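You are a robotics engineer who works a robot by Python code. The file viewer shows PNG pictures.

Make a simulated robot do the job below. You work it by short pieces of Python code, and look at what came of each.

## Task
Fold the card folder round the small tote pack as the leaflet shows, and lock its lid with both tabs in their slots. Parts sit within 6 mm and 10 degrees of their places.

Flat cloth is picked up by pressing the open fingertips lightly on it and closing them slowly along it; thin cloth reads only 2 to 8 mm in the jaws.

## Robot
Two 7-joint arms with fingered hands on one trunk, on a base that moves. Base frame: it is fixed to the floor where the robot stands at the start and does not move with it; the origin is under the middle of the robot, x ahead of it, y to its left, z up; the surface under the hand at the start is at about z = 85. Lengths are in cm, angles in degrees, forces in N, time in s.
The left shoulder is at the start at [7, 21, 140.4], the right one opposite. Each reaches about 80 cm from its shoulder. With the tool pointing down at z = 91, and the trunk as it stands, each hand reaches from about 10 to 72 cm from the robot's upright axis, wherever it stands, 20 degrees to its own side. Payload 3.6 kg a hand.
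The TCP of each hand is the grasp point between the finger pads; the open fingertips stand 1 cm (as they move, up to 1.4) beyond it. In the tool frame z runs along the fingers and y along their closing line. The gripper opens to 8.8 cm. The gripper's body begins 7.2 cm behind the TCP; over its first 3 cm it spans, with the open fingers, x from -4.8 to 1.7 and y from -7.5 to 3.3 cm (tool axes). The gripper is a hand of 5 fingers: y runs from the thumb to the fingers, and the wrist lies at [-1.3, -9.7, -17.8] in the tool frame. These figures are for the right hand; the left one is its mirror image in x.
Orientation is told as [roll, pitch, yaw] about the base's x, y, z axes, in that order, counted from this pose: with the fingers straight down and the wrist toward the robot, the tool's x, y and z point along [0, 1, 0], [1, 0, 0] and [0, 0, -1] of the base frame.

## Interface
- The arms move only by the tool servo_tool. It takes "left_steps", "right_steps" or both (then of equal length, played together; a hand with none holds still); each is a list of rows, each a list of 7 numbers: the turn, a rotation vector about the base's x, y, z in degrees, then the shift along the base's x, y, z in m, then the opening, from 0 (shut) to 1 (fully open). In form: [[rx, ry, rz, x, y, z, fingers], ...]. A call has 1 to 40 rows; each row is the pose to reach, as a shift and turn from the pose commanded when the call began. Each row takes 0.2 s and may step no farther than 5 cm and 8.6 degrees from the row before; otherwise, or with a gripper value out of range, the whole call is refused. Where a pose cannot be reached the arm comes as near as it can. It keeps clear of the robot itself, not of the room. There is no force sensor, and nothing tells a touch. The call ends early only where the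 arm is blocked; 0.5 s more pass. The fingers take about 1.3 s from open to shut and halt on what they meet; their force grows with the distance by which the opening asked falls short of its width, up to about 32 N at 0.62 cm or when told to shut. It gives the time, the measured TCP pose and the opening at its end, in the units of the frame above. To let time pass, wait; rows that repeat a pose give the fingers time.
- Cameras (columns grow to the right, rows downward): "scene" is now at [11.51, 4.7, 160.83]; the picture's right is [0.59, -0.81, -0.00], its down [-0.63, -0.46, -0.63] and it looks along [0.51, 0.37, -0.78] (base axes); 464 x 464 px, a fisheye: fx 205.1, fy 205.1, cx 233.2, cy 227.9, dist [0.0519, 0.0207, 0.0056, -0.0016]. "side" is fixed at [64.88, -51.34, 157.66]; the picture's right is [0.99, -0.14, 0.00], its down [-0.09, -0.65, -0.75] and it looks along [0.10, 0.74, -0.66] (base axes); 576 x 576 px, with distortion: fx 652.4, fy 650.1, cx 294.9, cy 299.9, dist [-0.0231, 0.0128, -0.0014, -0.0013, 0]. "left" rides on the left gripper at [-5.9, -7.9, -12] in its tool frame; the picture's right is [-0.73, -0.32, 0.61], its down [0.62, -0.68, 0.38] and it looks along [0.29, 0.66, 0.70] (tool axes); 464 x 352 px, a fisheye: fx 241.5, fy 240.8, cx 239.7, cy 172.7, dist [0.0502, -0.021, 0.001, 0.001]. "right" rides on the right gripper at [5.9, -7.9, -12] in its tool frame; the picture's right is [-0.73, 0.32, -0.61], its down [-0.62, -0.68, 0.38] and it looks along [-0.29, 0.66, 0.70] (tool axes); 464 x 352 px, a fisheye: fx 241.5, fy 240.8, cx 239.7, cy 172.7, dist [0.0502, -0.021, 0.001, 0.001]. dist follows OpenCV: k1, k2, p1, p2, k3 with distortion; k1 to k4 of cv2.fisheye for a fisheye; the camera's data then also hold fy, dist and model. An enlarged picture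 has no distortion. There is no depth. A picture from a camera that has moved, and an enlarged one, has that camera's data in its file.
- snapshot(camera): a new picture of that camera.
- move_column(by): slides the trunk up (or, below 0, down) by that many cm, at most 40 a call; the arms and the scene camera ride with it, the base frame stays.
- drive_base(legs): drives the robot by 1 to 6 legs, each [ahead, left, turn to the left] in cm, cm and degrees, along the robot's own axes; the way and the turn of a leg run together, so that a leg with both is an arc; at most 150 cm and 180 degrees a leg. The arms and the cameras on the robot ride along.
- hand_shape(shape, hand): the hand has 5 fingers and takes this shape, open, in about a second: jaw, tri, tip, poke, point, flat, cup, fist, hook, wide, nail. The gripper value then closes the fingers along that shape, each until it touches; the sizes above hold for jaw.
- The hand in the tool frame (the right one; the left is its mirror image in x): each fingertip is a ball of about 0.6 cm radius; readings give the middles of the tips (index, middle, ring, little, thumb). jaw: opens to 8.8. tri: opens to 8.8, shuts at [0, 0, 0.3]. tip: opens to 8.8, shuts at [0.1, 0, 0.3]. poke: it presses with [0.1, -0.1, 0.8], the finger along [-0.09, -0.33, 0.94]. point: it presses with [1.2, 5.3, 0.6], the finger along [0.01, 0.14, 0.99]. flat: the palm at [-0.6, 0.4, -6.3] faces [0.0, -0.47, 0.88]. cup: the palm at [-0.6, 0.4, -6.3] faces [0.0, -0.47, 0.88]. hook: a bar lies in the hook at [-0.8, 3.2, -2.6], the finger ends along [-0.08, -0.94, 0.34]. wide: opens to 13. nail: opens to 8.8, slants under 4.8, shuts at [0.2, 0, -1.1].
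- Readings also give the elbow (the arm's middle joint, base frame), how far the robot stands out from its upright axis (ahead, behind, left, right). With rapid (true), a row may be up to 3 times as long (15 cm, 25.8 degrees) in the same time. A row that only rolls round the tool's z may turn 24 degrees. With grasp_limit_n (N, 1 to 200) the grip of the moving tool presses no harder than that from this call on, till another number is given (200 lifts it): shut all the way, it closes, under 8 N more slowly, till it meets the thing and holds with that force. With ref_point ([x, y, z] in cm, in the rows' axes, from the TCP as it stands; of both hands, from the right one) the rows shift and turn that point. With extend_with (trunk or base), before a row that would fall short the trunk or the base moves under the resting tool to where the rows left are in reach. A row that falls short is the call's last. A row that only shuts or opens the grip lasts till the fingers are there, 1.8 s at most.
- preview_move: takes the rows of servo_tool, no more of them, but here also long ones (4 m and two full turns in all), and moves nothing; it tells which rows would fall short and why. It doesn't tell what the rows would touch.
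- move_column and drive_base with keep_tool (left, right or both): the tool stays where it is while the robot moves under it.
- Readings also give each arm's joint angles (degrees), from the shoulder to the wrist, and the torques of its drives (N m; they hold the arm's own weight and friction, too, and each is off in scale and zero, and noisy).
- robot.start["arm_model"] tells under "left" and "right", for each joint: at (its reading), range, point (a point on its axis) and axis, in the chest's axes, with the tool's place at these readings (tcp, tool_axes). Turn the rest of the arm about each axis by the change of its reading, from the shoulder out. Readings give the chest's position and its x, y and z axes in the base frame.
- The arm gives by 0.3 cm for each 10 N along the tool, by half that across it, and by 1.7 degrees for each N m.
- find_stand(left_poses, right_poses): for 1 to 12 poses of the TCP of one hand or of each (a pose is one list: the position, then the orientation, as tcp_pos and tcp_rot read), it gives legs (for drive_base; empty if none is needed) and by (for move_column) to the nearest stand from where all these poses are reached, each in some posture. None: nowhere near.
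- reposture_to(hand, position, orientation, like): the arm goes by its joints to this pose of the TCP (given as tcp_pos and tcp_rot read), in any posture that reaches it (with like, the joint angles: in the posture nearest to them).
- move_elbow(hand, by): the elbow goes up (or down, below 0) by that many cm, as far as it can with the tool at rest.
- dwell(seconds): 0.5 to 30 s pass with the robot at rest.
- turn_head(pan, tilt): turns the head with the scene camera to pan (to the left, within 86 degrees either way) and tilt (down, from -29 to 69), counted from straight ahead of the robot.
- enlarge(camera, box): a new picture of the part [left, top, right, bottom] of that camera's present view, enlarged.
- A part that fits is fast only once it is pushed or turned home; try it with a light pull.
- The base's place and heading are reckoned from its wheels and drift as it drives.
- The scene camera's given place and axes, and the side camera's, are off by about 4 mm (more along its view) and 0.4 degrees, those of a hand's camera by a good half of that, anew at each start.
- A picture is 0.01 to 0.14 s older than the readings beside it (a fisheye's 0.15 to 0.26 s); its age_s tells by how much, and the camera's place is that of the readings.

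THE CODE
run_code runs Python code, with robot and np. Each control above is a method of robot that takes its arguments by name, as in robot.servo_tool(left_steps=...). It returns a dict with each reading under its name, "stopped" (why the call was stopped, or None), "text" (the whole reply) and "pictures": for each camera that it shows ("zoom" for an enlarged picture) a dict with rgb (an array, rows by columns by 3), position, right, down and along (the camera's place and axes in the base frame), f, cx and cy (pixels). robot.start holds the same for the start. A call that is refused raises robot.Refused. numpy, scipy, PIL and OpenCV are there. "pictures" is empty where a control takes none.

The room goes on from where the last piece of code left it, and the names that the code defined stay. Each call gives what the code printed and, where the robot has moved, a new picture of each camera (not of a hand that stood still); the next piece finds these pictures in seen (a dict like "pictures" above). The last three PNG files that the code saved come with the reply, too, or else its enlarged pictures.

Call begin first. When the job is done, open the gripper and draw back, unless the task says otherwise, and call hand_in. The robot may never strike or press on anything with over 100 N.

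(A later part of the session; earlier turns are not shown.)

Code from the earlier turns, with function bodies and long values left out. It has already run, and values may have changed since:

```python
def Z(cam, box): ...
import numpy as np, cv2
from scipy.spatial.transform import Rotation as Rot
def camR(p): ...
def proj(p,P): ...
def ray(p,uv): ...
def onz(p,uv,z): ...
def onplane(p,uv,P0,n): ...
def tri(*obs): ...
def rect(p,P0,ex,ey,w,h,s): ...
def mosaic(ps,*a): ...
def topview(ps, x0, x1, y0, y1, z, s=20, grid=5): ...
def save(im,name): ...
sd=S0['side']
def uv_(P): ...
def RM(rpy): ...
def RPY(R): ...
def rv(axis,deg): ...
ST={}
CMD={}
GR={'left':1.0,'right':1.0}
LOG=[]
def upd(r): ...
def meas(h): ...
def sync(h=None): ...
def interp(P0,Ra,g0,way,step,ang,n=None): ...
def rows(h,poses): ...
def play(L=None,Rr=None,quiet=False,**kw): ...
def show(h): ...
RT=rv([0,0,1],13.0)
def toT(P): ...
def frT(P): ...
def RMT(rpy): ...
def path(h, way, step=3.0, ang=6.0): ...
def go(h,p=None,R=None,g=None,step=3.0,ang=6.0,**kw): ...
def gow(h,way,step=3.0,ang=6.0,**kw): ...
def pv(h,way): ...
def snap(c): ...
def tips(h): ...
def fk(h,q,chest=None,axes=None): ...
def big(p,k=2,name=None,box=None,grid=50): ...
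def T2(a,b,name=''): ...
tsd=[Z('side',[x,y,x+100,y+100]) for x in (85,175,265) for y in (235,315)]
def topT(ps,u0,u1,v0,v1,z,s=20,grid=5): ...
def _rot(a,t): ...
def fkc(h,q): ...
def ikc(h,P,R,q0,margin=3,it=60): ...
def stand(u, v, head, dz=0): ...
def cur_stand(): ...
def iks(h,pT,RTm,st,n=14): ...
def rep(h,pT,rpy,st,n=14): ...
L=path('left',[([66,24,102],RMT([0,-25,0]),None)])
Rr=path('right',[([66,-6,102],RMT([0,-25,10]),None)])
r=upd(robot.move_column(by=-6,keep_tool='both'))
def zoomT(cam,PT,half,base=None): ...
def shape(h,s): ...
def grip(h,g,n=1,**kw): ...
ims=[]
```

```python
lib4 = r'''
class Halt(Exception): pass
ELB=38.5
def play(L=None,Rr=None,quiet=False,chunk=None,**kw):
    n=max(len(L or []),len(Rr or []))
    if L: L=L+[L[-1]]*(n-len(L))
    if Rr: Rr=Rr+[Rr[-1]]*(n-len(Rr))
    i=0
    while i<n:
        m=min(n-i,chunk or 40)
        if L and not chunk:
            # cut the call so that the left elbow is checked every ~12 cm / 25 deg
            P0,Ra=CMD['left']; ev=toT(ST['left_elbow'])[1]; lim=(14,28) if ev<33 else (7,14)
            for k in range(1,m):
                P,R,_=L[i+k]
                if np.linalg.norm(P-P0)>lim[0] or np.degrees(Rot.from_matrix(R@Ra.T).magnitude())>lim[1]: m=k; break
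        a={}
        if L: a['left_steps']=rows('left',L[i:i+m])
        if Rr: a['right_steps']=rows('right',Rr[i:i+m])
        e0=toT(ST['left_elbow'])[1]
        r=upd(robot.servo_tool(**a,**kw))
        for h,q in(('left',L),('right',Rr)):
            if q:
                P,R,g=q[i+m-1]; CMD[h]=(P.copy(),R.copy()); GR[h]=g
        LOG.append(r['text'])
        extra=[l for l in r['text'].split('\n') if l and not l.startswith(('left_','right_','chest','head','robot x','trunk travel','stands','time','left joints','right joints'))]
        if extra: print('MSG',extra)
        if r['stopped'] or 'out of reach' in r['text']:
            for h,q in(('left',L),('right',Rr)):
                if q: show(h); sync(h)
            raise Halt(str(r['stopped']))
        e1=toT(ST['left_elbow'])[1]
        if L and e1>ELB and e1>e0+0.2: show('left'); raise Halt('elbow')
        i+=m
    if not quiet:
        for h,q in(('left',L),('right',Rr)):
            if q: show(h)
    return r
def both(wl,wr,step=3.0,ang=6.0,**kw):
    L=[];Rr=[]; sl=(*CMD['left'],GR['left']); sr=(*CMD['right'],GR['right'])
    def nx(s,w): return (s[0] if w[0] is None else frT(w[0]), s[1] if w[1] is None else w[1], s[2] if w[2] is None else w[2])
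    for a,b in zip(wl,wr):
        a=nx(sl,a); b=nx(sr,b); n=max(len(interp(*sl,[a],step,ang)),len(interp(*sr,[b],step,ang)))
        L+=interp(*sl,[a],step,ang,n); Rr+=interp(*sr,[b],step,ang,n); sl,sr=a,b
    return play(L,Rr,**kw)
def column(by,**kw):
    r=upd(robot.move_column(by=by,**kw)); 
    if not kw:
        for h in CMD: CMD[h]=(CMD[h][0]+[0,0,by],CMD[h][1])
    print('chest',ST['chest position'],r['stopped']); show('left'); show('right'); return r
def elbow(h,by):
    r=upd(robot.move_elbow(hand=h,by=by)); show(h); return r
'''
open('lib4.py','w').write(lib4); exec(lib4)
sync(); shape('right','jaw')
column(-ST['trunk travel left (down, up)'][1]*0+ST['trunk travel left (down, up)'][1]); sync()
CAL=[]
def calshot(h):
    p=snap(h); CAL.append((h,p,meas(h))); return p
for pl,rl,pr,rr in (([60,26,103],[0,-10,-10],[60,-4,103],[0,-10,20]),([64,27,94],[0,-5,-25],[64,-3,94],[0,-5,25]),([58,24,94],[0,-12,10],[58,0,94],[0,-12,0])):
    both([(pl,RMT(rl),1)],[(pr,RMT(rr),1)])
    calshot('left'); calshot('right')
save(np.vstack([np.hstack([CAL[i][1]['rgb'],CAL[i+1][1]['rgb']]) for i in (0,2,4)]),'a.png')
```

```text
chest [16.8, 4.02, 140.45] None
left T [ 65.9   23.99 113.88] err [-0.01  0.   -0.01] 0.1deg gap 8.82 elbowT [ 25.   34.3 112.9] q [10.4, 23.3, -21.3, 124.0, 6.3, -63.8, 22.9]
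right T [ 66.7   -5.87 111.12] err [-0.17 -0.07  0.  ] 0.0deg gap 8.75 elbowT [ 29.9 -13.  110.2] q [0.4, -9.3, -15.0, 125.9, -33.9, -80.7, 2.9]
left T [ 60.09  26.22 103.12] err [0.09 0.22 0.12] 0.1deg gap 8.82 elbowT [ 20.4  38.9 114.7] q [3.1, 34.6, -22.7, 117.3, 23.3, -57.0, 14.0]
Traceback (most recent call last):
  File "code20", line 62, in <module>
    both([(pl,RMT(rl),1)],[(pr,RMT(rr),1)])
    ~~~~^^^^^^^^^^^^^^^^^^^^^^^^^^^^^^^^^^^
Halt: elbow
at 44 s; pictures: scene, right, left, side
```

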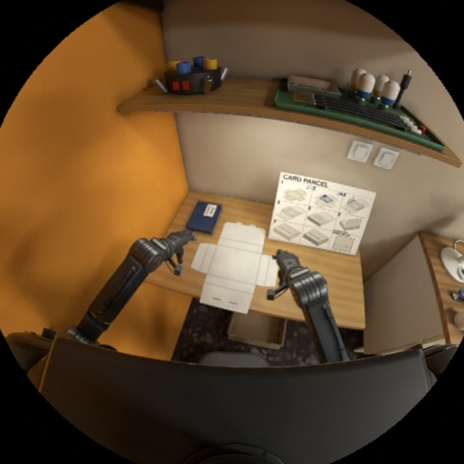

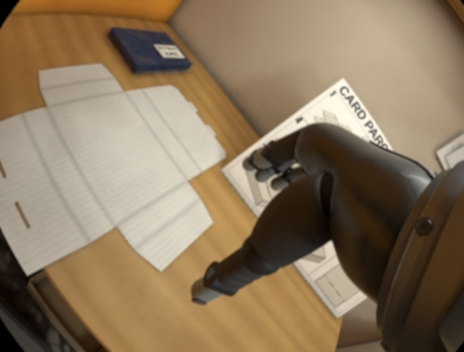

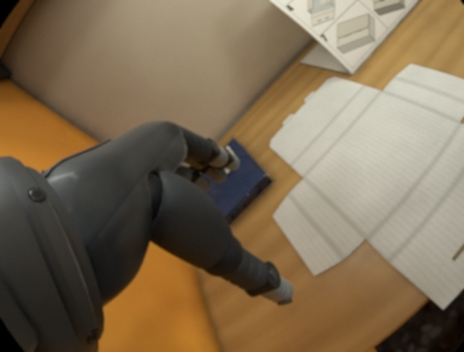

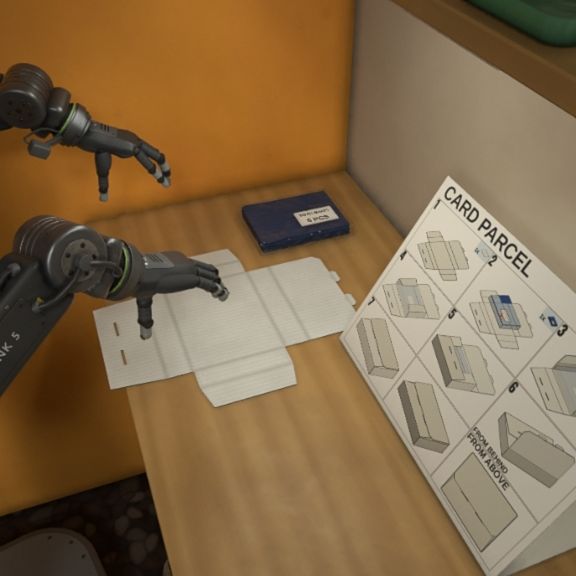

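```python
elbow('left',-4)
r=upd(robot.drive_base(legs=[[-0.8,-6.0,0]])); sync(); print(r['stopped'],toT(ST['chest position']),ST['robot x, y, heading'])
CAL=[]
for pl,rl,pr,rr in (([60,22,103],[0,-10,-10],[60,-6,103],[0,-10,20]),([64,27,94],[0,-5,-20],[64,-3,94],[0,-5,25]),([58,24,94],[0,-12,10],[58,0,94],[0,-12,0])):
    both([(pl,RMT(rl),1)],[(pr,RMT(rr),1)])
    calshot('left'); calshot('right')
save(np.vstack([np.hstack([CAL[i][1]['rgb'],CAL[i+1][1]['rgb']]) for i in (0,2,4)]),'a.png')
```

```text
left T [ 59.95  26.19 103.12] err [-0.05  0.19  0.12] 0.2deg gap 8.82 elbowT [ 19.4  31.1 111. ] q [-2.0, 18.1, -8.9, 117.3, 22.8, -64.2, -4.9]
None [ 17.66291681  -5.82252264 140.38      ] [18.34, -2.18, 24.8]
left T [ 59.98  21.96 102.93] err [-0.02 -0.04 -0.07] 0.2deg gap 8.82 elbowT [ 19.3  26.7 111.4] q [-3.0, 20.4, -6.9, 116.8, 26.0, -62.9, -6.2]
right T [ 59.83  -5.93 102.84] err [-0.17  0.07 -0.16] 0.1deg gap 8.75 elbowT [ 27.8 -30.3 110.2] q [-8.5, 11.6, -27.1, 126.2, -11.0, -69.5, 22.6]
left T [64.16 26.89 93.94] err [ 0.16 -0.11 -0.06] 0.1deg gap 8.82 elbowT [ 24.6  29.5 113.2] q [9.4, 25.2, -12.9, 86.5, 44.6, -52.0, -27.9]
right T [64.   -3.28 93.9 ] err [ 0.   -0.28 -0.1 ] 0.2deg gap 8.75 elbowT [ 33.1 -29.5 110.1] q [1.9, 12.4, -31.5, 101.8, -4.1, -57.4, 23.8]
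left T [58.09 24.01 93.99] err [ 0.09  0.01 -0.01] 0.1deg gap 8.82 elbowT [ 15.6  19.9 109.8] q [-12.2, 9.3, -4.2, 107.3, 2.9, -45.6, 6.9]
right T [57.9  -0.1  93.87] err [-0.1  -0.1  -0.13] 0.3deg gap 8.75 elbowT [ 28.6 -26.  109.5] q [-4.2, 5.3, -44.8, 101.7, -41.6, -69.0, 63.1]
at 54 s; pictures: scene, right, left, side, a.png
```

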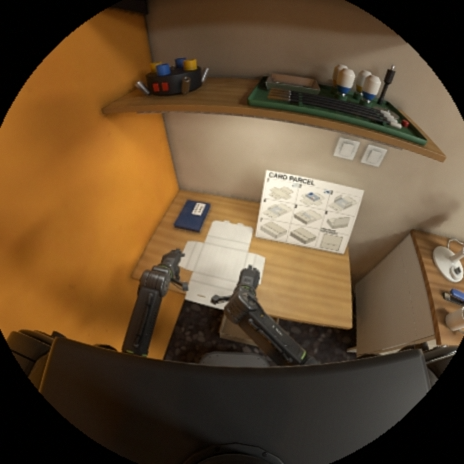

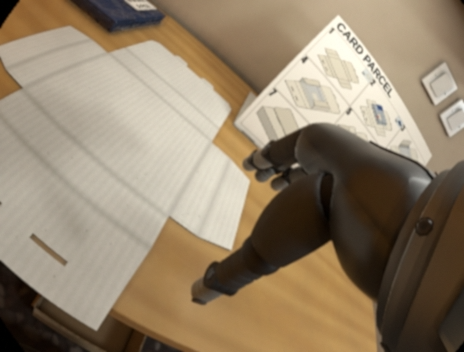

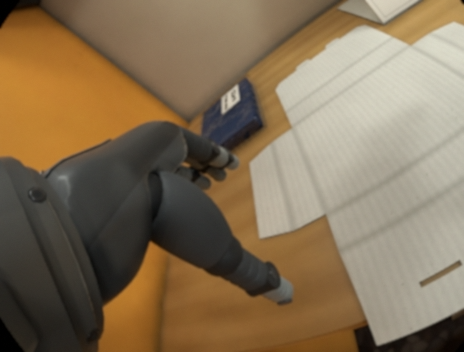

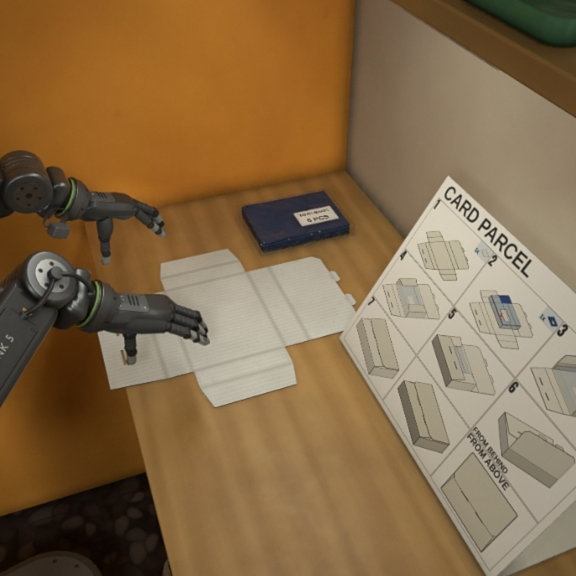

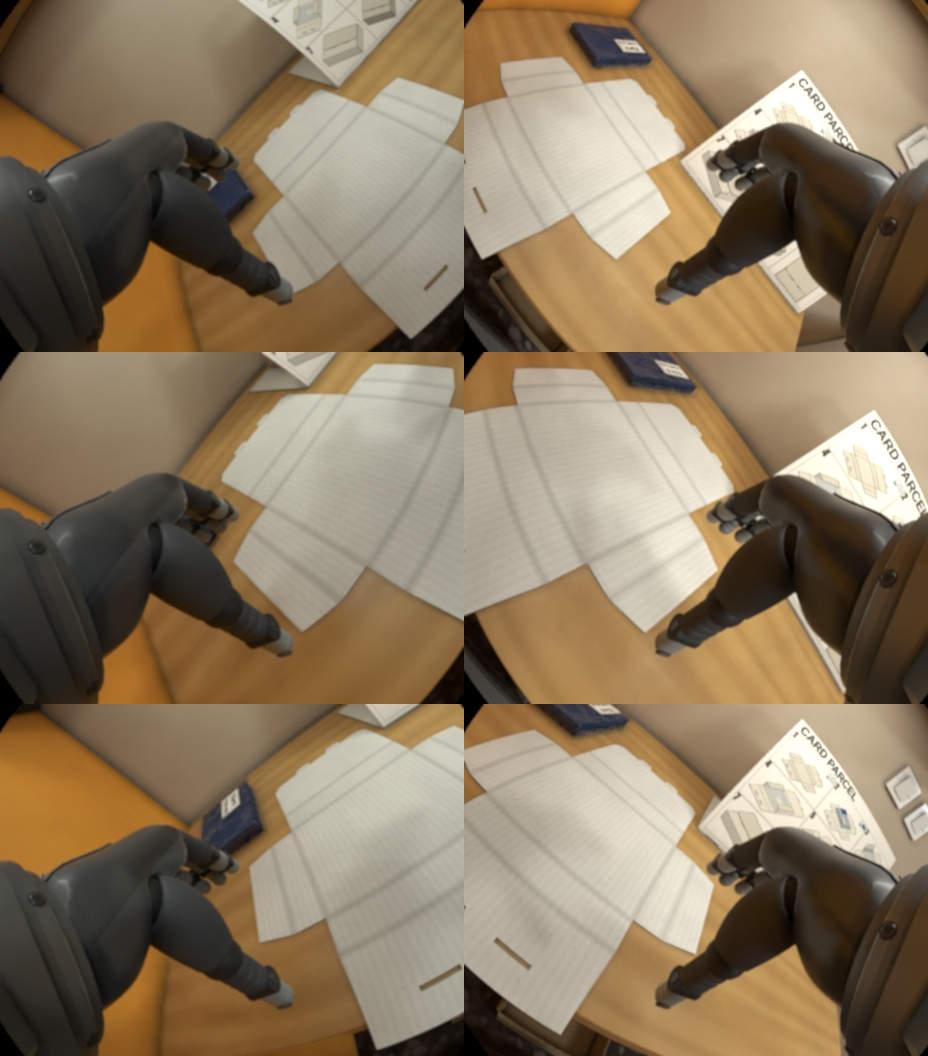

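```python
lib5 = r'''
from scipy.optimize import least_squares
from scipy.ndimage import map_coordinates, gaussian_filter1d
half=[(-19.42,9.13),(-11.27,9.9),(-7.2,9.9),(-7.2,13.52),(-6.2,17.7),(6.2,17.7),(7.2,13.52),(7.2,9.9),(19.7,9.9),(20.9,8.7),(20.9,5.5)]
segs=[(half[i],half[i+1]) for i in range(len(half)-1)]
segs+= [((b[0],-b[1]),(a[0],-a[1])) for a,b in segs]+[((-19.42,-9.13),(-19.42,9.13))]
def outline(ds=0.7):
    P=[];N=[]
    for a,b in segs:
        a=np.array(a);b=np.array(b);L=np.linalg.norm(b-a); d=(b-a)/L
        for s in np.arange(0.5,L-0.4,ds): P.append(a+d*s); N.append([-d[1],d[0]])
    return np.array(P),np.array(N)
OP,ON=outline()
def fold2base(F,ab,z=None):
    c,s=np.cos(np.radians(F[2])),np.sin(np.radians(F[2])); k=F[4] if len(F)>4 else 1
    ab=np.asarray(ab,float)
    return frT(np.stack([F[0]+k*(c*ab[...,0]-s*ab[...,1]),F[1]+k*(s*ab[...,0]+c*ab[...,1]),np.full(ab.shape[:-1],F[3])],-1))
def corr(p,c):
    q=dict(p); R=camR(p); Rn=Rot.from_rotvec(np.radians(c[3:])).as_matrix()@R
    q['position']=np.array(p['position'])+np.array(c[:3])@R; q['right'],q['down'],q['along']=Rn; return q
def edges(p,F,rng_=8,sel=None):
    im=p['rgb'].astype(float); B=im[...,2]; H,W=B.shape
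    a=proj(p,fold2base(F,OP)); t=proj(p,fold2base(F,OP+0.05*np.c_[ON[:,1],-ON[:,0]]))-a; o=proj(p,fold2base(F,OP+0.05*ON))-a
    n=np.c_[-t[:,1],t[:,0]]; n/=np.linalg.norm(n,axis=1)[:,None]+1e-9; n*=np.sign((n*o).sum(1))[:,None]
    s=np.arange(-rng_-3,rng_+3.01,.25); out=[]
    for i in range(len(OP)):
        if sel is not None and not sel[i]: continue
        if not(rng_+4<a[i,0]<W-rng_-4 and rng_+4<a[i,1]<H-rng_-4): continue
        tt=np.array([-n[i,1],n[i,0]])
        pr=np.mean([map_coordinates(B,[a[i,1]+s*n[i,1]+k*tt[1],a[i,0]+s*n[i,0]+k*tt[0]],order=1) for k in(-1,0,1)],0)
        g=-gaussian_filter1d(pr,3,order=1); j=12+np.argmax(g[12:-12])
        if pr[max(j-12,0)]<100 or pr[max(j-12,0)]-pr[min(j+12,len(pr)-1)]<40: continue
        out.append((i,a[i]+s[j]*n[i],n[i]))
    if not out: return None
    return np.array([o[0] for o in out]),np.array([o[1] for o in out]),np.array([o[2] for o in out])
'''
open('lib5.py','w').write(lib5); exec(lib5)
both([([52,28,103],RMT([0,-25,10]),1)],[([52,-20,103],RMT([0,-25,0]),1)])
scs=[snap('scene')]; scs+=[zoomT('scene',P,40,scs[0]) for P in ([56,12,85],[80,12,85],[68,0,85],[68,24,85])]
views=[(h,p) for h,p,m in CAL]+[('scene',p) for p in scs]+[('side',p) for p in tsd]
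CC={k:np.zeros(6) for k in('left','right','scene','side')}; F=np.array([68.2,12.0,0,85.3,1.0])
names=list(CC)
def unpack(x): return x[:5],{k:x[5+6*i:11+6*i] for i,k in enumerate(names)}
sig={'left':[.2]*3+[.25]*3,'right':[.2]*3+[.25]*3,'scene':[.4,.4,.6,.4,.4,.4],'side':[1,1,1,1,1,1]}
x=np.r_[F,np.zeros(24)]
for it,rg in enumerate((1.0,0.6,0.3,0.25)):
    F,CC=unpack(x); E=[]
    for k,p in views:
        q=corr(p,CC[k]); d=np.linalg.norm(q['position']-fold2base(F,[0,0])); e=edges(q,F,max(2,int(rg*q['f']/d*1.3)))
        E.append(e)
    def res(x):
        F,CC=unpack(x); r=[]
        for (k,p),e in zip(views,E):
            if e is None: continue
            q=corr(p,CC[k]); P=fold2base(F,OP[e[0]]); d=np.linalg.norm(P-q['position'],axis=1)
            r.append(((proj(q,P)-e[1])*e[2]).sum(1)*d/q['f']/0.15)
        r+=[CC[k]/np.array(sig[k]) for k in names]; r.append([(F[4]-1)/0.01])
        return np.concatenate(r)
    s=least_squares(res,x,loss='soft_l1'); x=s.x; print(it,np.round(x[:5],3),np.median(np.abs(s.fun))*0.15,[0 if e is None else len(e[0]) for e in E])
F,CC=unpack(x); print({k:v.round(2) for k,v in CC.items()})
```

```text
left T [ 51.6   27.89 102.91] err [-0.4  -0.11 -0.09] 0.4deg gap 8.82 elbowT [  6.4  23.9 114. ] q [-29.9, 19.5, 4.0, 128.0, 7.9, -35.9, 12.1]
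right T [ 51.94 -20.14 103.07] err [-0.06 -0.14  0.07] 0.4deg gap 8.75 elbowT [ 19.5 -45.7 119.1] q [-37.5, 38.6, -27.7, 138.8, -49.7, -59.6, 75.1]
0 [68.404 11.904 -0.316 84.784  1.001] 0.03749285843688006 [126, 137, 116, 130, 107, 128, 173, 81, 71, 62, 72, 31, 35, 26, 19, 17, 28]
1 [68.405 11.91  -0.299 84.761  1.002] 0.0395770820853344 [131, 142, 128, 135, 113, 135, 173, 82, 78, 70, 73, 36, 35, 27, 23, 19, 29]
2 [68.403 11.913 -0.304 84.758  1.002] 0.03761408875774825 [134, 143, 128, 137, 115, 137, 173, 84, 85, 77, 73, 37, 37, 29, 24, 21, 30]
3 [68.402 11.913 -0.306 84.756  1.002] 0.03887787462440471 [134, 143, 128, 137, 115, 137, 173, 86, 86, 77, 73, 37, 37, 29, 24, 21, 29]
{'left': array([ 0.14,  0.49,  0.54,  0.12, -0.16, -0.4 ]), 'right': array([-0.55,  0.23,  0.  ,  0.16, -0.05, -0.04]), 'scene': array([-0.01, -0.11,  0.08,  0.19,  0.2 , -0.26]), 'side': array([-0.44,  0.8 , -0.1 , -0.04, -0.33, -0.16])}
at 57 s; pictures: scene, right, left, side, 111_zoom.png, 112_zoom.png, 113_zoom.png
```

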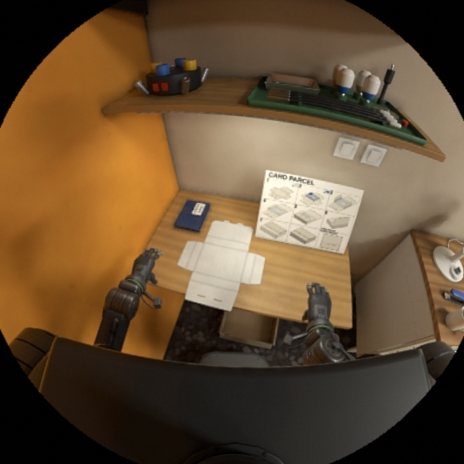

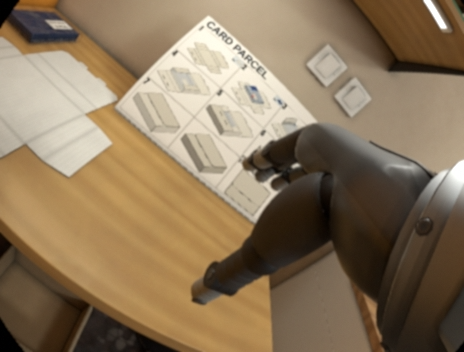

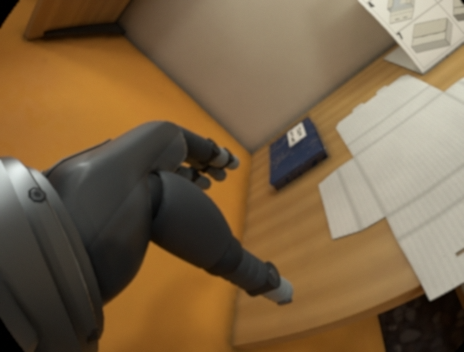

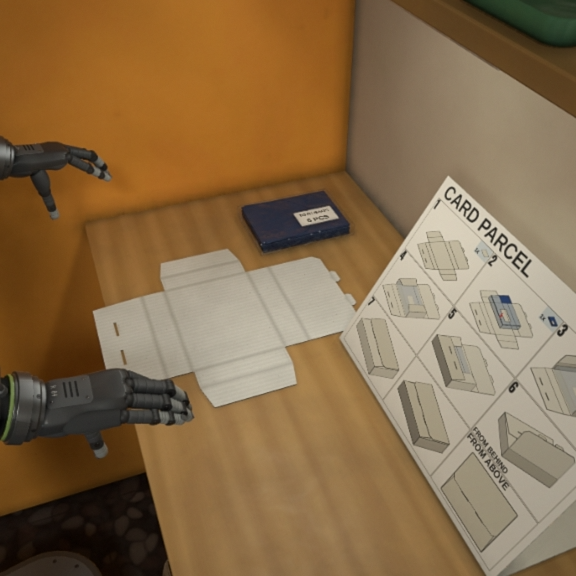

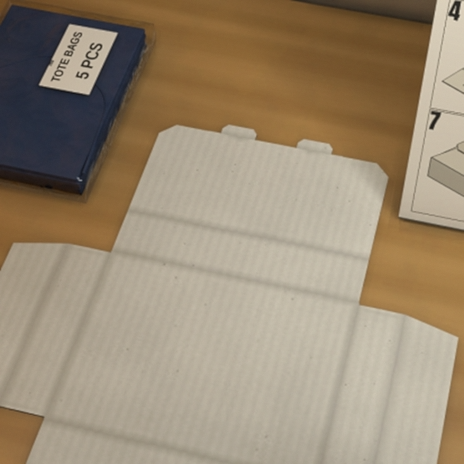

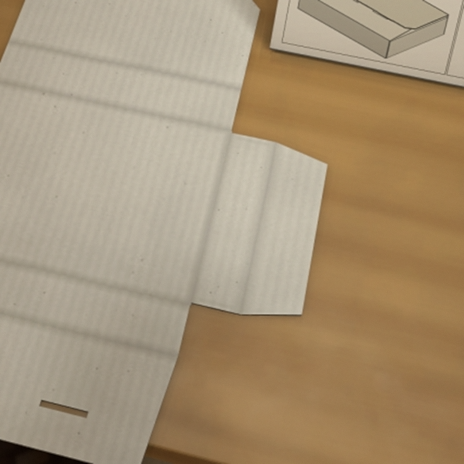

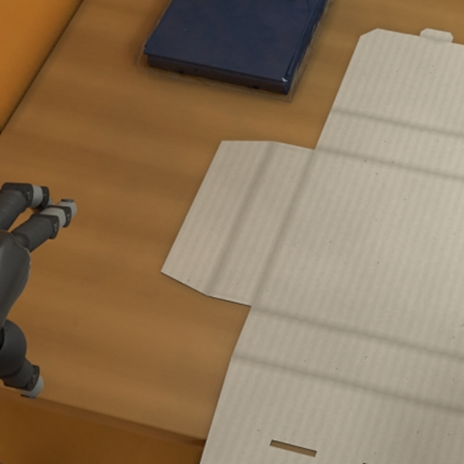

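```python
def C(p,k): return corr(p,CC[k])
def ZT(k,PT,half):
    b=C(sd,'side') if k=='side' else C(snap(k),k)
    return C(zoomT(k,PT,half,b),k)
def mark(p,pts,r=None,col=(255,0,0),im=None):
    im=p['rgb'].copy() if im is None else im
    for P in np.reshape(pts,(-1,3)):
        u=proj(p,frT(P)); d=(frT(P)-p['position'])@p['along']
        if r: cv2.circle(im,(int(u[0]*16),int(u[1]*16)),int(r*p['f']/d*16),col,1,cv2.LINE_AA,4)
        else: cv2.drawMarker(im,(int(round(u[0])),int(round(u[1]))),col,cv2.MARKER_CROSS,7,1)
    return im
def probe(h,z0,z1,dz=0.15):
    p=toT(CMD[h][0])
    for z in np.arange(z0,z1-1e-6,-dz):
        go(h,[p[0],p[1],z],quiet=True)
        print('%.2f'%z,'meas %.2f'%ST[h+'_tcp_pos'][2],'tip',ST[h+'_fingertips'][0],'thumb',ST[h+'_fingertips'][4],'tq',ST[h+'_joint torques'])
shape('right','poke')
gow('right',[([66,8,97],RMT([0,0,15]),None),([66,8,88],None,None)])
probe('right',86.8,85.3)
z=ZT('side',[66,8,87],48); save(mark(z,tips('right'),0.6),'a.png')
```

```text
right T [65.79  7.93 88.08] err [-0.21 -0.07  0.08] 0.3deg gap 0.0 elbowT [ 40.3 -19.2 112.5] q [21.3, -1.9, -49.2, 66.2, -14.1, -56.4, 52.7]
86.80 meas 86.79 tip [0.39, -0.96, -0.25] thumb [1.29, 0.37, -3.16] tq [9.72, -4.22, 1.55, 4.11, -0.22, 0.18, -0.04]
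86.65 meas 86.60 tip [0.39, -0.96, -0.25] thumb [1.29, 0.37, -3.16] tq [9.69, -4.3, 1.54, 4.2, -0.25, 0.27, 0.0]
86.50 meas 86.53 tip [0.39, -0.96, -0.25] thumb [1.29, 0.37, -3.16] tq [9.13, -3.59, 1.49, 4.4, -0.25, 0.23, -0.02]
86.35 meas 86.31 tip [0.39, -0.96, -0.25] thumb [1.29, 0.37, -3.16] tq [9.06, -3.35, 1.56, 3.99, -0.19, 0.28, 0.02]
86.20 meas 86.10 tip [0.39, -0.96, -0.25] thumb [1.29, 0.37, -3.16] tq [9.81, -4.2, 1.64, 3.89, -0.21, 0.28, 0.01]
86.05 meas 86.11 tip [0.39, -0.96, -0.25] thumb [1.29, 0.37, -3.16] tq [9.35, -3.85, 1.57, 4.26, -0.23, 0.17, -0.01]
85.90 meas 85.89 tip [0.39, -0.96, -0.25] thumb [1.29, 0.37, -3.16] tq [9.98, -4.08, 1.47, 3.87, -0.32, 0.21, 0.03]
85.75 meas 85.65 tip [0.39, -0.96, -0.25] thumb [1.29, 0.37, -3.16] tq [9.74, -4.27, 1.57, 3.91, -0.27, 0.24, 0.01]
85.60 meas 85.67 tip [0.39, -0.96, -0.25] thumb [1.29, 0.37, -3.16] tq [8.02, -3.1, 1.34, 3.83, -0.1, 0.12, -0.03]
85.45 meas 85.65 tip [0.36, -0.89, -0.13] thumb [1.28, 0.53, -3.15] tq [7.11, -2.91, 1.06, 1.87, 0.12, -0.09, -0.06]
85.30 meas 85.74 tip [0.32, -0.81, -0.18] thumb [1.28, 0.53, -3.15] tq [6.19, -1.52, 1.09, 1.31, 0.14, 0.05, -0.05]
at 69 s; pictures: scene, right, side, a.png
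```

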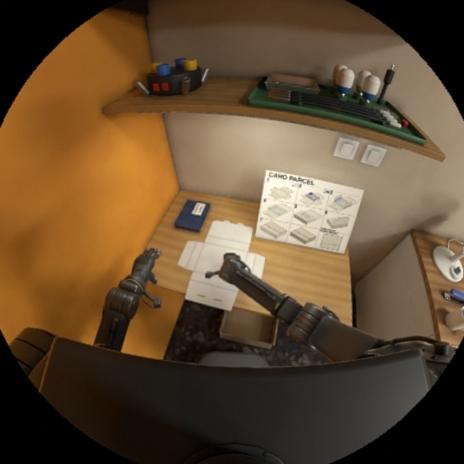

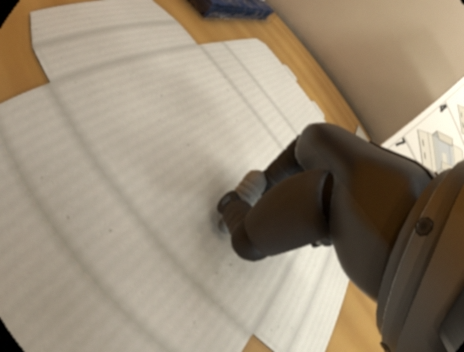

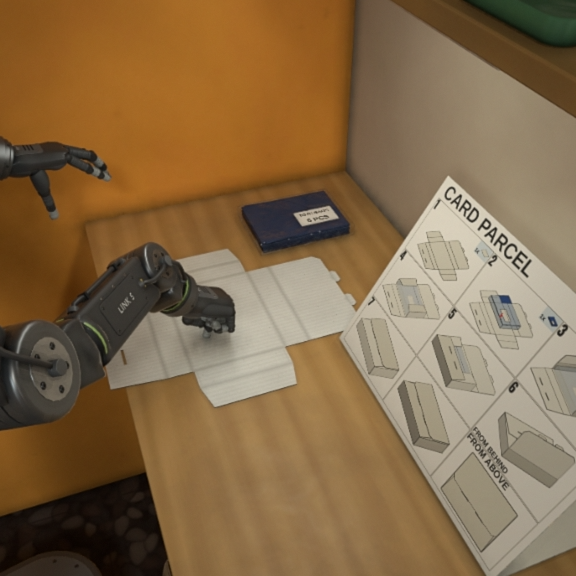

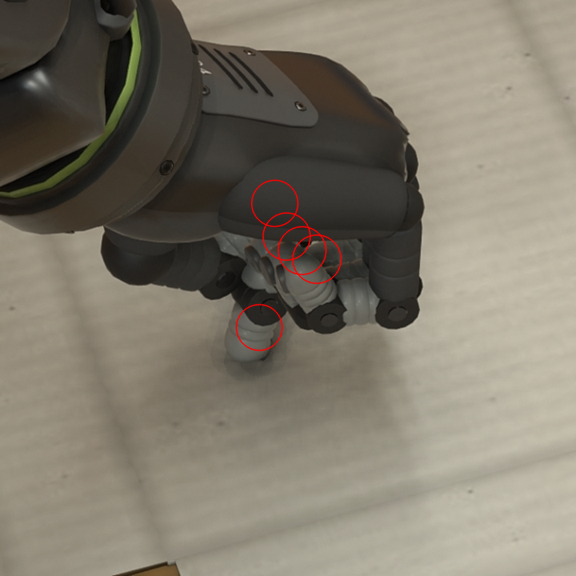

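```python
go('right',[66,8,92]); shape('right','jaw')
x0=x.copy(); x=x0.copy()
sig={'left':[.3]*3+[.25]*3,'right':[.3]*3+[.25]*3,'scene':[.4,.4,.6,.4,.4,.4],'side':[1,1,1,1,1,1]}
def res2(x): return np.r_[res(x),(x[3]-85.2)/0.002]
s=least_squares(res2,x,loss='soft_l1'); x=s.x; F,CC=unpack(x); print(F.round(3),np.median(np.abs(s.fun))*0.15,{k:v.round(2) for k,v in CC.items()})
both([([66,26,90],RMT([0,-15,0]),1)],[([64,-2,90],RMT([0,-15,0]),1)])
OBS=[]
ims=[]
for h in('left','right'):
    t=tips(h)
    for k,hf in(('side',50),('scene',39)):
        z=ZT(k,(t[0]+t[4])/2,hf); OBS.append((h,k,z,t)); ims.append(cv2.resize(mark(z,t,0.6),(700,700),interpolation=cv2.INTER_CUBIC))
save(np.vstack([np.hstack(ims[:2]),np.hstack(ims[2:])]),'a.png')
```

```text
right T [65.84  7.78 92.19] err [-0.16 -0.22  0.19] 0.2deg gap 0.0 elbowT [ 42.6 -21.5 113.3] q [24.9, 3.0, -54.6, 76.2, -7.7, -65.1, 54.5]
[68.386 11.899 -0.263 85.2    1.   ] 0.040536479900736735 {'left': array([-0.09,  0.28,  0.32,  0.12, -0.13, -0.37]), 'right': array([-0.27,  0.03, -0.19,  0.12, -0.03, -0.02]), 'scene': array([ 0.01, -0.3 , -0.09,  0.17,  0.22, -0.23]), 'side': array([-0.42,  0.49, -0.16, -0.04, -0.3 , -0.14])}
left T [65.97 25.79 89.95] err [-0.03 -0.21 -0.05] 0.2deg gap 8.82 elbowT [ 23.6  27.  111.8] q [5.8, 20.5, -17.6, 81.2, 18.9, -29.2, 3.0]
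right T [64.01 -2.12 90.04] err [ 0.01 -0.12  0.04] 0.3deg gap 8.06 elbowT [ 36.5 -28.8 110.8] q [9.9, 14.0, -54.1, 88.9, -34.6, -65.2, 78.1]
at 77 s; pictures: scene, right, left, side, a.png
```

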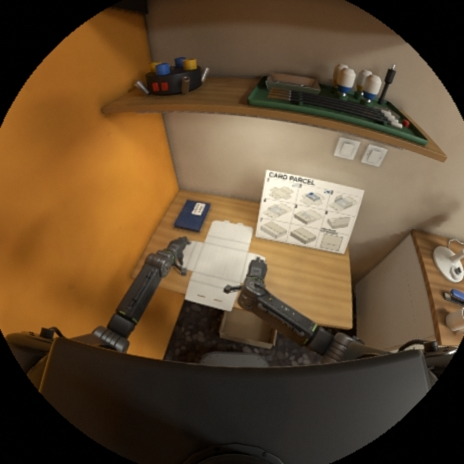

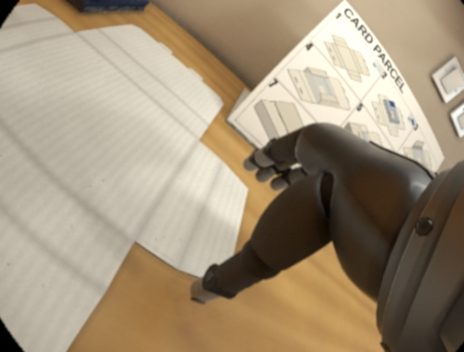

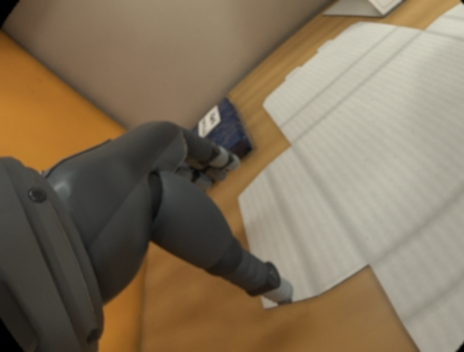

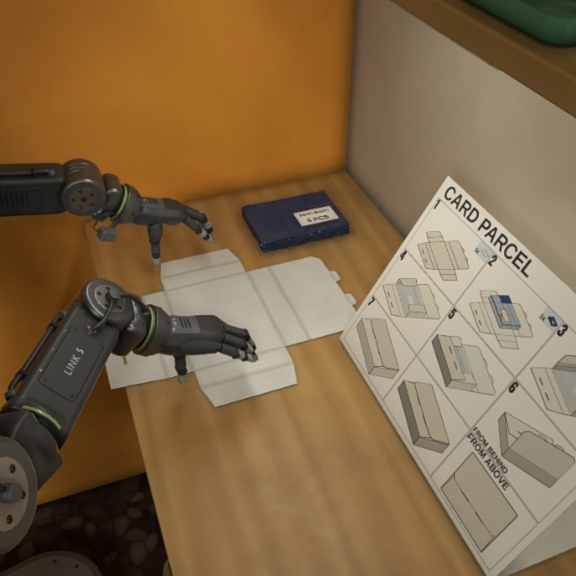

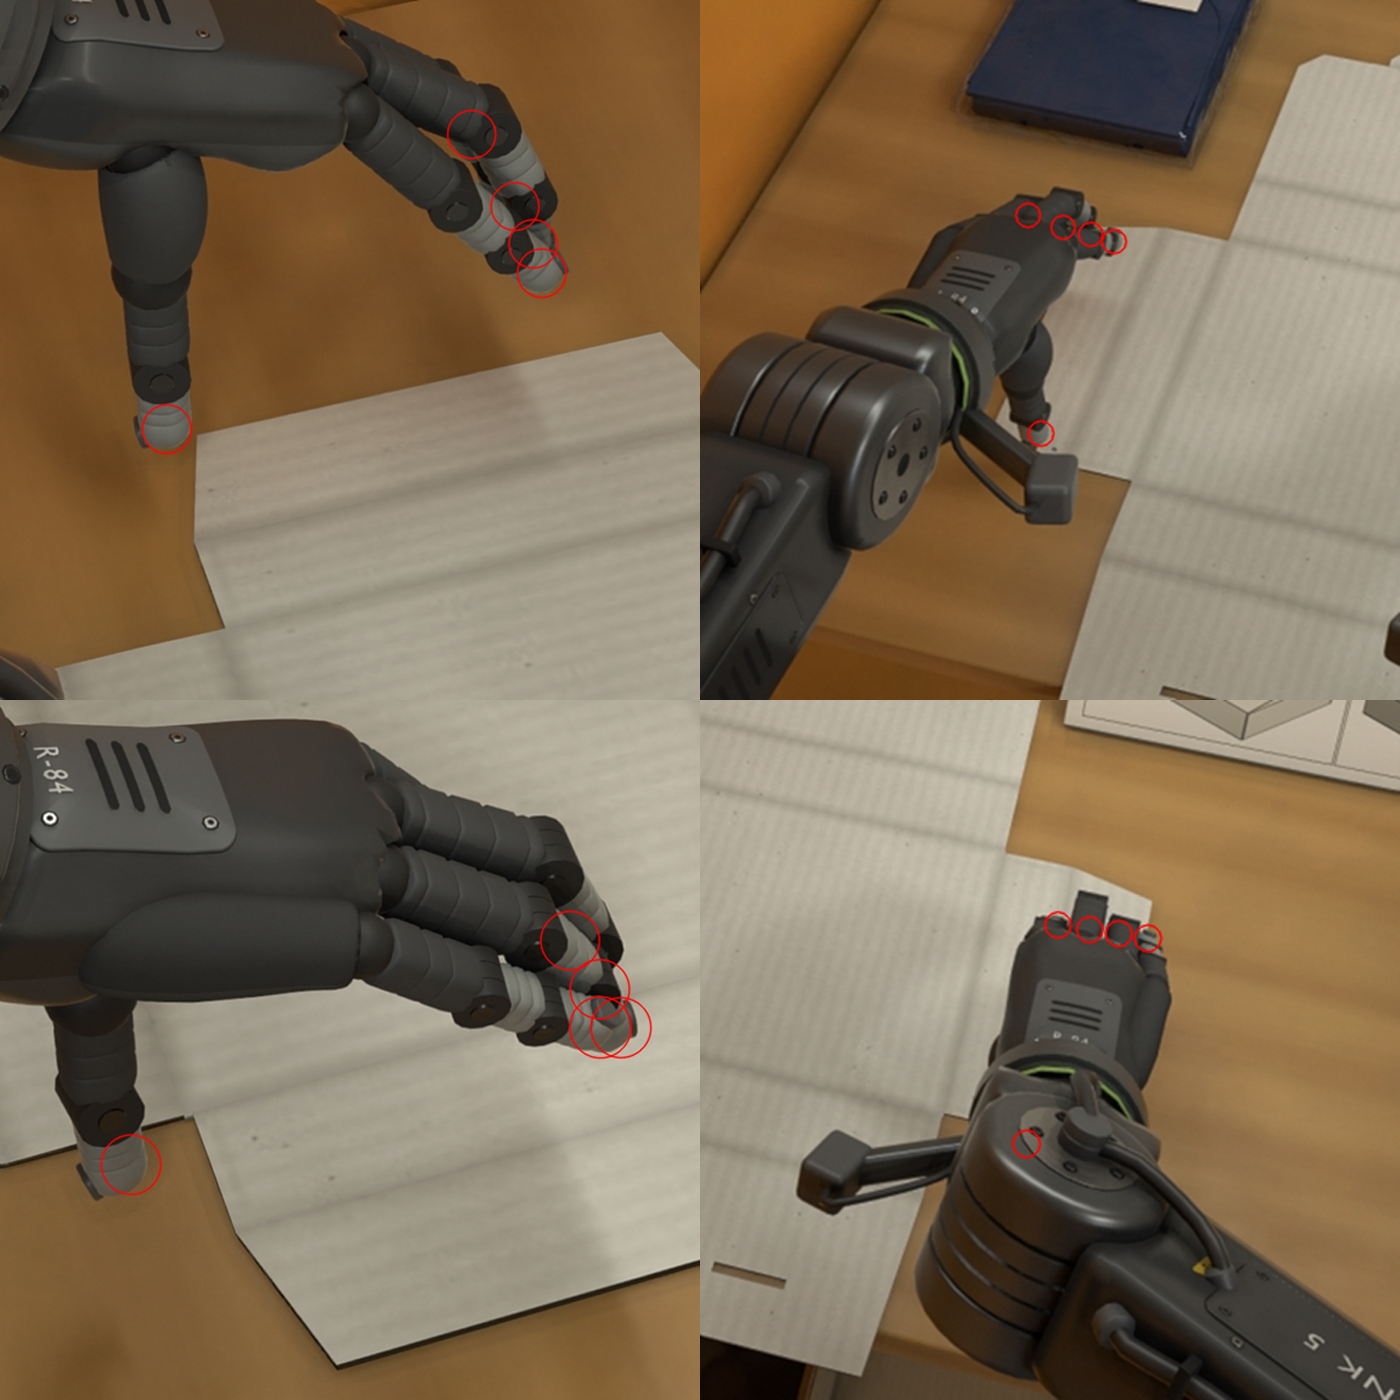

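```python
def jac(h):
    p,r,Ps,Xs=fkc(h,ST[h+'_joint angles']); A=RT.T@np.array(ST['chest axes']).T
    return A@np.cross(Xs,p-Ps).T/100
TQ0={}
def tq(h): return np.array(ST[h+'_joint torques'])
def zero(h): TQ0[h]=tq(h)
def force(h):
    # force that the hand exerts (table frame), rough
    w=np.array([1,1,2,2,4,4,4.]); return np.linalg.lstsq(jac(h).T*w[:,None],(tq(h)-TQ0[h])*w,rcond=None)[0].round(1)
def probe(h,z0,z1,dz=0.15,fmax=8):
    p=toT(CMD[h][0]); go(h,[p[0],p[1],z0],quiet=True); zero(h)
    for z in np.arange(z0-dz,z1-1e-6,-dz):
        go(h,[p[0],p[1],z],quiet=True); f=force(h)
        print('%.2f'%z,'meas %.2f'%ST[h+'_tcp_pos'][2],'tips z',tips(h)[:,2].round(2),'F',f)
        if -f[2]>fmax: break
go('left',[62,30,97],RMT([0,-15,0]))
grip('right',0.9)
gow('right',[([68.6,11.9,91],RMT([0,0,0])@np.eye(3) if 0 else RT@rv([0,0,1],30)@RM([0,-1.4,0]),None),([68.6,11.9,87.5],None,None)])
print(ST['right_fingertips'])
probe('right',86.7,85.4,fmax=6)
```

```text
left T [62.19 29.91 96.91] err [ 0.19 -0.09 -0.09] 0.2deg gap 8.82 elbowT [ 18.7  31.7 113.8] q [-1.6, 31.4, -12.1, 100.1, 25.4, -39.0, 6.0]
right T [68.47 11.84 87.5 ] err [-0.13 -0.06  0.  ] 0.2deg gap 7.76 elbowT [ 46.1 -17.3 116.3] q [35.1, -2.3, -65.0, 51.6, 3.2, -42.7, 47.8]
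[[0.5, 4.46, 0.33], [-0.91, 4.64, 0.31], [-2.3, 4.71, 0.11], [-3.64, 4.3, -1.41], [-0.06, -4.74, 0.24]]
86.55 meas 86.56 tips z [86.32 86.35 86.55 88.07 86.22] F [ 0.2  0.4 -0.2]
86.40 meas 86.48 tips z [86.25 86.28 86.48 87.99 86.13] F [-0.1  0.   0.3]
86.25 meas 86.22 tips z [85.99 86.02 86.22 87.73 85.87] F [ 0.1 -0.2 -0.2]
86.10 meas 86.16 tips z [85.93 85.96 86.16 87.67 85.81] F [ 1.1 -0.  -2.4]
85.95 meas 86.20 tips z [85.97 86.   86.2  87.71 85.87] F [ 0.2 -0.3 -5.1]
85.80 meas 86.19 tips z [85.97 86.   86.2  87.71 85.85] F [  2.6   2.7 -10.9]
at 88 s; pictures: scene, right, left, side
```

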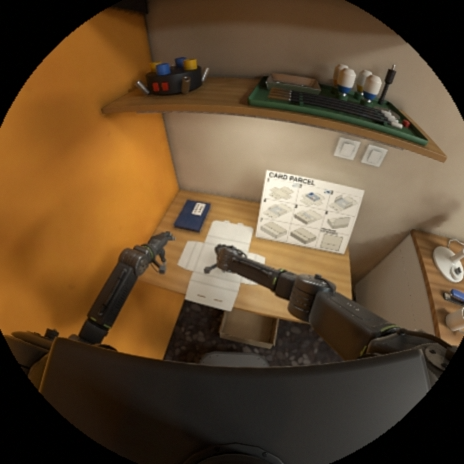

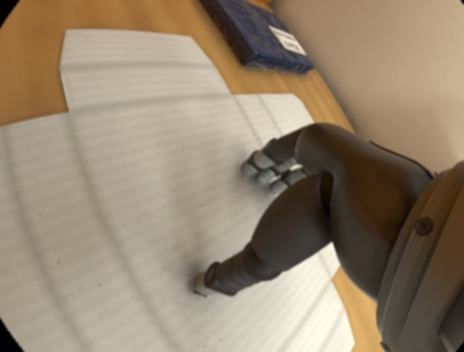

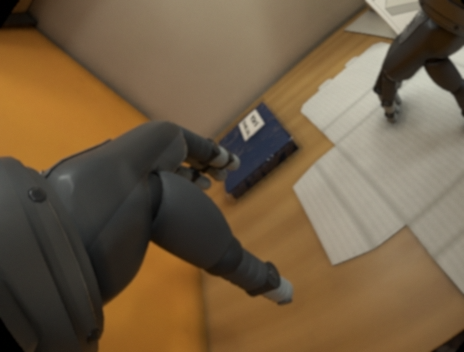

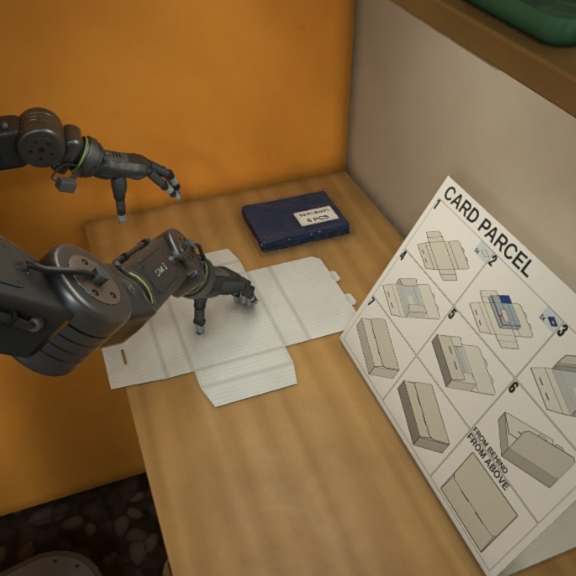

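```python
def fitF(F,views,n=3,start=1.5,sel=None,fixz=True):
    F=np.array(F,float)
    for rg in (start,0.6,0.3)[:n]:
        E=[]
        for q in views:
            d=np.linalg.norm(q['position']-fold2base(F,[0,0])); E.append(edges(q,F,max(2,int(rg*q['f']/d)),sel))
        def rs(y):
            G=np.r_[y,F[3:]]; r=[]
            for q,e in zip(views,E):
                if e is None: continue
                P=fold2base(G,OP[e[0]]); d=np.linalg.norm(P-q['position'],axis=1); r.append(((proj(q,P)-e[1])*e[2]).sum(1)*d/q['f']/0.08)
            return np.concatenate(r)
        s=least_squares(rs,F[:3],loss='cauchy'); F[:3]=s.x
    print('folder',F[:3].round(2),'res %.3f'%(np.median(np.abs(s.fun))*0.08),len(s.fun)); return F
def V(k): return C(snap(k),k)
gow('right',[([68.6,11.9,85.9],None,None),([65.6,11.9,85.9],None,None)],step=0.7); print(force('right'))
F1=fitF([65.5,11.9,-0.26,85.2,1],[V('side'),V('left'),V('scene')],start=2.0)
```

```text
right T [65.67 11.58 86.09] err [ 0.07 -0.32  0.19] 0.5deg gap 7.48 elbowT [ 47.5 -18.4 117.2] q [39.8, 0.5, -82.5, 54.5, 6.8, -43.5, 63.4]
[-0.5  1.3 -7.9]
folder [66.37 12.22 -0.37] res 0.043 350
at 90 s; pictures: scene, right, side
```

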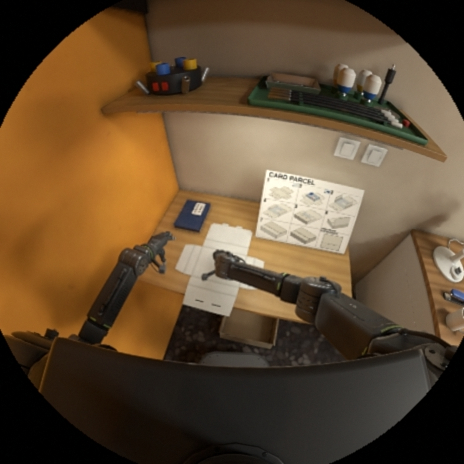

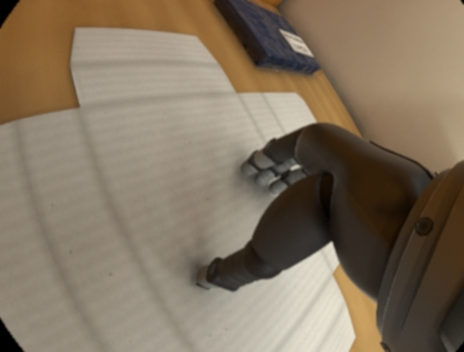

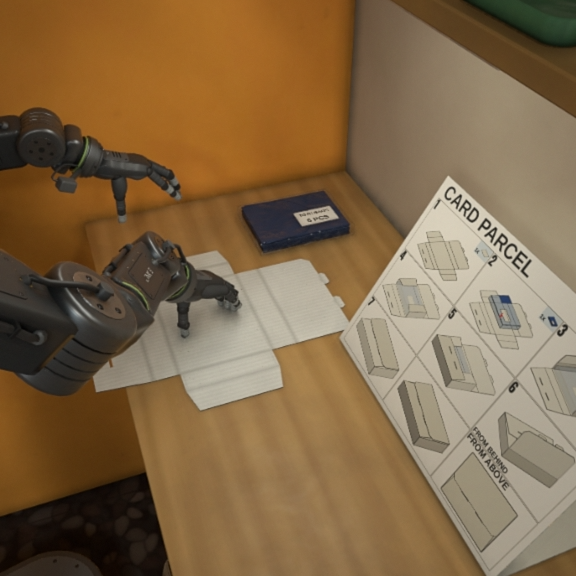

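```python
gow('right',[([59.2,11.6,85.92],None,None)],step=0.8); print(force('right'),ST['right_fingertips'])
F1=fitF([60.2,12.0,-0.3,85.2,1],[V('side'),V('left'),V('scene')],start=2.0)
```

```text
right T [59.38 11.45 86.18] err [ 0.18 -0.15  0.26] 0.4deg gap 7.57 elbowT [ 45.2 -21.1 114.8] q [33.3, 4.4, -82.9, 68.8, -1.6, -52.9, 68.7]
[-2.3 -1.  -3.7] [[0.5, 4.46, 0.33], [-0.91, 4.64, 0.31], [-2.3, 4.71, 0.11], [-3.64, 4.3, -1.41], [0.0, -4.14, 0.31]]
folder [60.21 11.97 -1.43] res 0.039 333
at 92 s; pictures: scene, right, side
```

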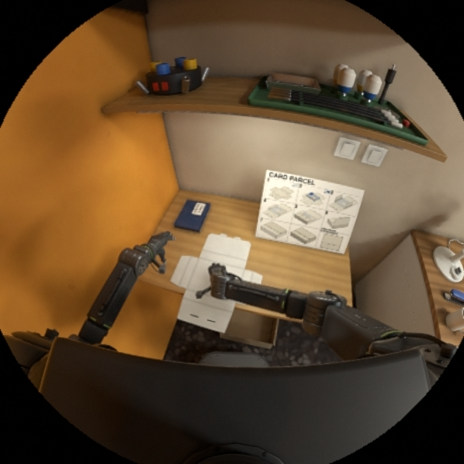

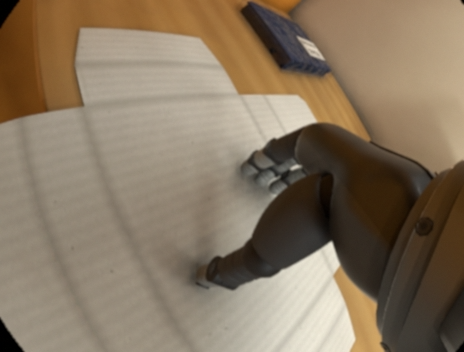

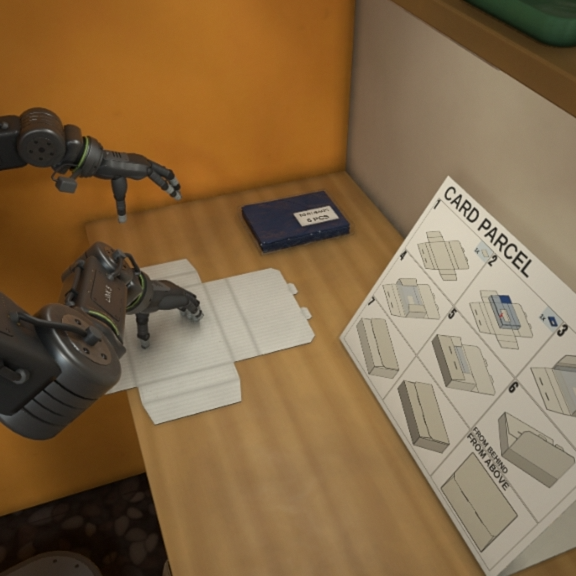

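```python
gow('right',[([59.0,1.0,85.92],None,None)],step=0.9); print(force('right'))
gow('right',[([59.0,1.0,89],None,None)],step=1.0)
go('right',[58,-12,97],RMT([0,-15,20]))
F1=fitF([60.0,2.0,-1.4,85.2,1],[V('side'),V('right'),V('scene')],start=2.0)
for dz in (0,-10,-20):
    c,A=cur_stand(); st=(np.r_[c[:2],140.4+dz],A); print('dz',dz)
    rep('left',[60,11.3,86.5],[0,0,0],st,8); rep('right',[60,-7.3,86.5],[0,0,0],st,8)
    rep('left',[85,31.7,88.8],[0,0,0],st,8); rep('left',[88,31.7,88.8],[0,-20,10],st,8)
    rep('left',[66,36,86.5],[0,0,40],st,8); rep('right',[78,22,86.5],[0,0,40],st,8)
```

```text
right T [58.99  0.92 86.11] err [-0.01 -0.08  0.19] 0.4deg gap 7.52 elbowT [ 45.1 -31.4 115.3] q [30.6, 23.7, -83.5, 87.5, -3.1, -52.1, 70.6]
[-1.3 -4.3  1.8]
right T [59.16  0.91 89.  ] err [ 0.16 -0.09  0.  ] 0.3deg gap 7.87 elbowT [ 46.2 -32.7 116.2] q [32.6, 25.8, -83.6, 93.8, -0.6, -56.5, 69.6]
right T [ 57.93 -12.24  97.17] err [-0.07 -0.24  0.17] 0.4deg gap 7.87 elbowT [ 41.  -46.  121.4] q [21.1, 52.8, -77.6, 123.0, -22.0, -61.4, 85.4]
folder [59.9   5.75  1.59] res 0.086 413
dz 0
left [60.  11.3 86.5] [0. 0. 0.] 8 elbow [ 23.   6. 111.] [ 33.  32. 117.] q [ -4. -20.   5.  87.  -7. -46. -21.] [ 33.  31. -82.  87.   2. -50.  73.]
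right [60.  -7.3 86.5] [0. 0. 0.] 7 elbow [ 43. -35. 115.] [ 23. -16. 112.] q [ 24.  29. -75.  93.  -7. -70.  90.] [-13. -20.  -2.  93. -31. -45.  18.]
left [85.  31.7 88.8] [0. 0. 0.] NO 6.8
left [88.  31.7 88.8] [ -0. -20.  10.] NO 7.2
left [66.  36.  86.5] [ 0.  0. 40.] 8 elbow [ 36.  14. 114.] [ 38.  36. 125.] q [ 26. -13.  42.  61. -27. -38.  -1.] [  55.   36. -105.   61. -156.   41.  -77.]
right [78.  22.  86.5] [ 0.  0. 40.] NO 8.2
dz -10
left [60.  11.3 86.5] [0. 0. 0.] 8 elbow [ 22.   8. 101.] [ 41.  36. 119.] q [ -6. -15.  -6. 107.  -8. -66. -12.] [  68.   35. -115.  107.   15.  -58.   95.]
right [60.  -7.3 86.5] [0. 0. 0.] 8 elbow [ 30. -29. 100.] [ 22. -16. 102.] q [ -4.   9. -31. 113. -20. -78.  44.] [-15. -20.  -9. 113. -30. -64.  13.]
left [85.  31.7 88.8] [0. 0. 0.] NO 2.9
left [88.  31.7 88.8] [ -0. -20.  10.] NO 1.5
left [66.  36.  86.5] [ 0.  0. 40.] 7 elbow [ 31.  19. 102.] [ 31.  38. 113.] q [ 17.  -0.  13.  84. -14. -65.  16.] [ 37.  45. -58.  84.  19. -62.  74.]
right [78.  22.  86.5] [ 0.  0. 40.] NO 3.7
dz -20
left [60.  11.3 86.5] [0. 0. 0.] 7 elbow [ 34.  37. 103.] [ 38.  38. 110.] q [ 44.  40. -70. 121.  22. -78.  63.] [ 65.  42. -94. 121.  26. -71.  78.]
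right [60.  -7.3 86.5] [0. 0. 0.] 4 elbow [ 59. -30. 122.] [ 59. -29. 123.] q [  98.   24. -134.  127.   36.  -76.  133.] [ 100.   22. -136.  127.   37.  -75.  136.]
left [85.  31.7 88.8] [0. 0. 0.] 8 elbow [ 49.  22. 111.] [ 47.  28. 114.] q [ 68.  -4.  46.  26. -24. -54. -34.] [ 77.  18. -92.  26.  93. -39.  -5.]
left [88.  31.7 88.8] [ -0. -20.  10.] 8 elbow [ 46.  19. 104.] [ 47.  29. 116.] q [ 53.  -6.  27.  43.  -4. -37. -25.] [  86.   19. -136.   43.   41.  -11.   92.]
left [66.  36.  86.5] [ 0.  0. 40.] 8 elbow [38. 11. 96.] [ 34.  43. 116.] q [ 29. -18.  31.  98. -27. -76.  -7.] [  79.   56. -105.   98.   39.  -62.   91.]
right [78.  22.  86.5] [ 0.  0. 40.] NO 0.9
at 99 s; pictures: scene, right, side
```

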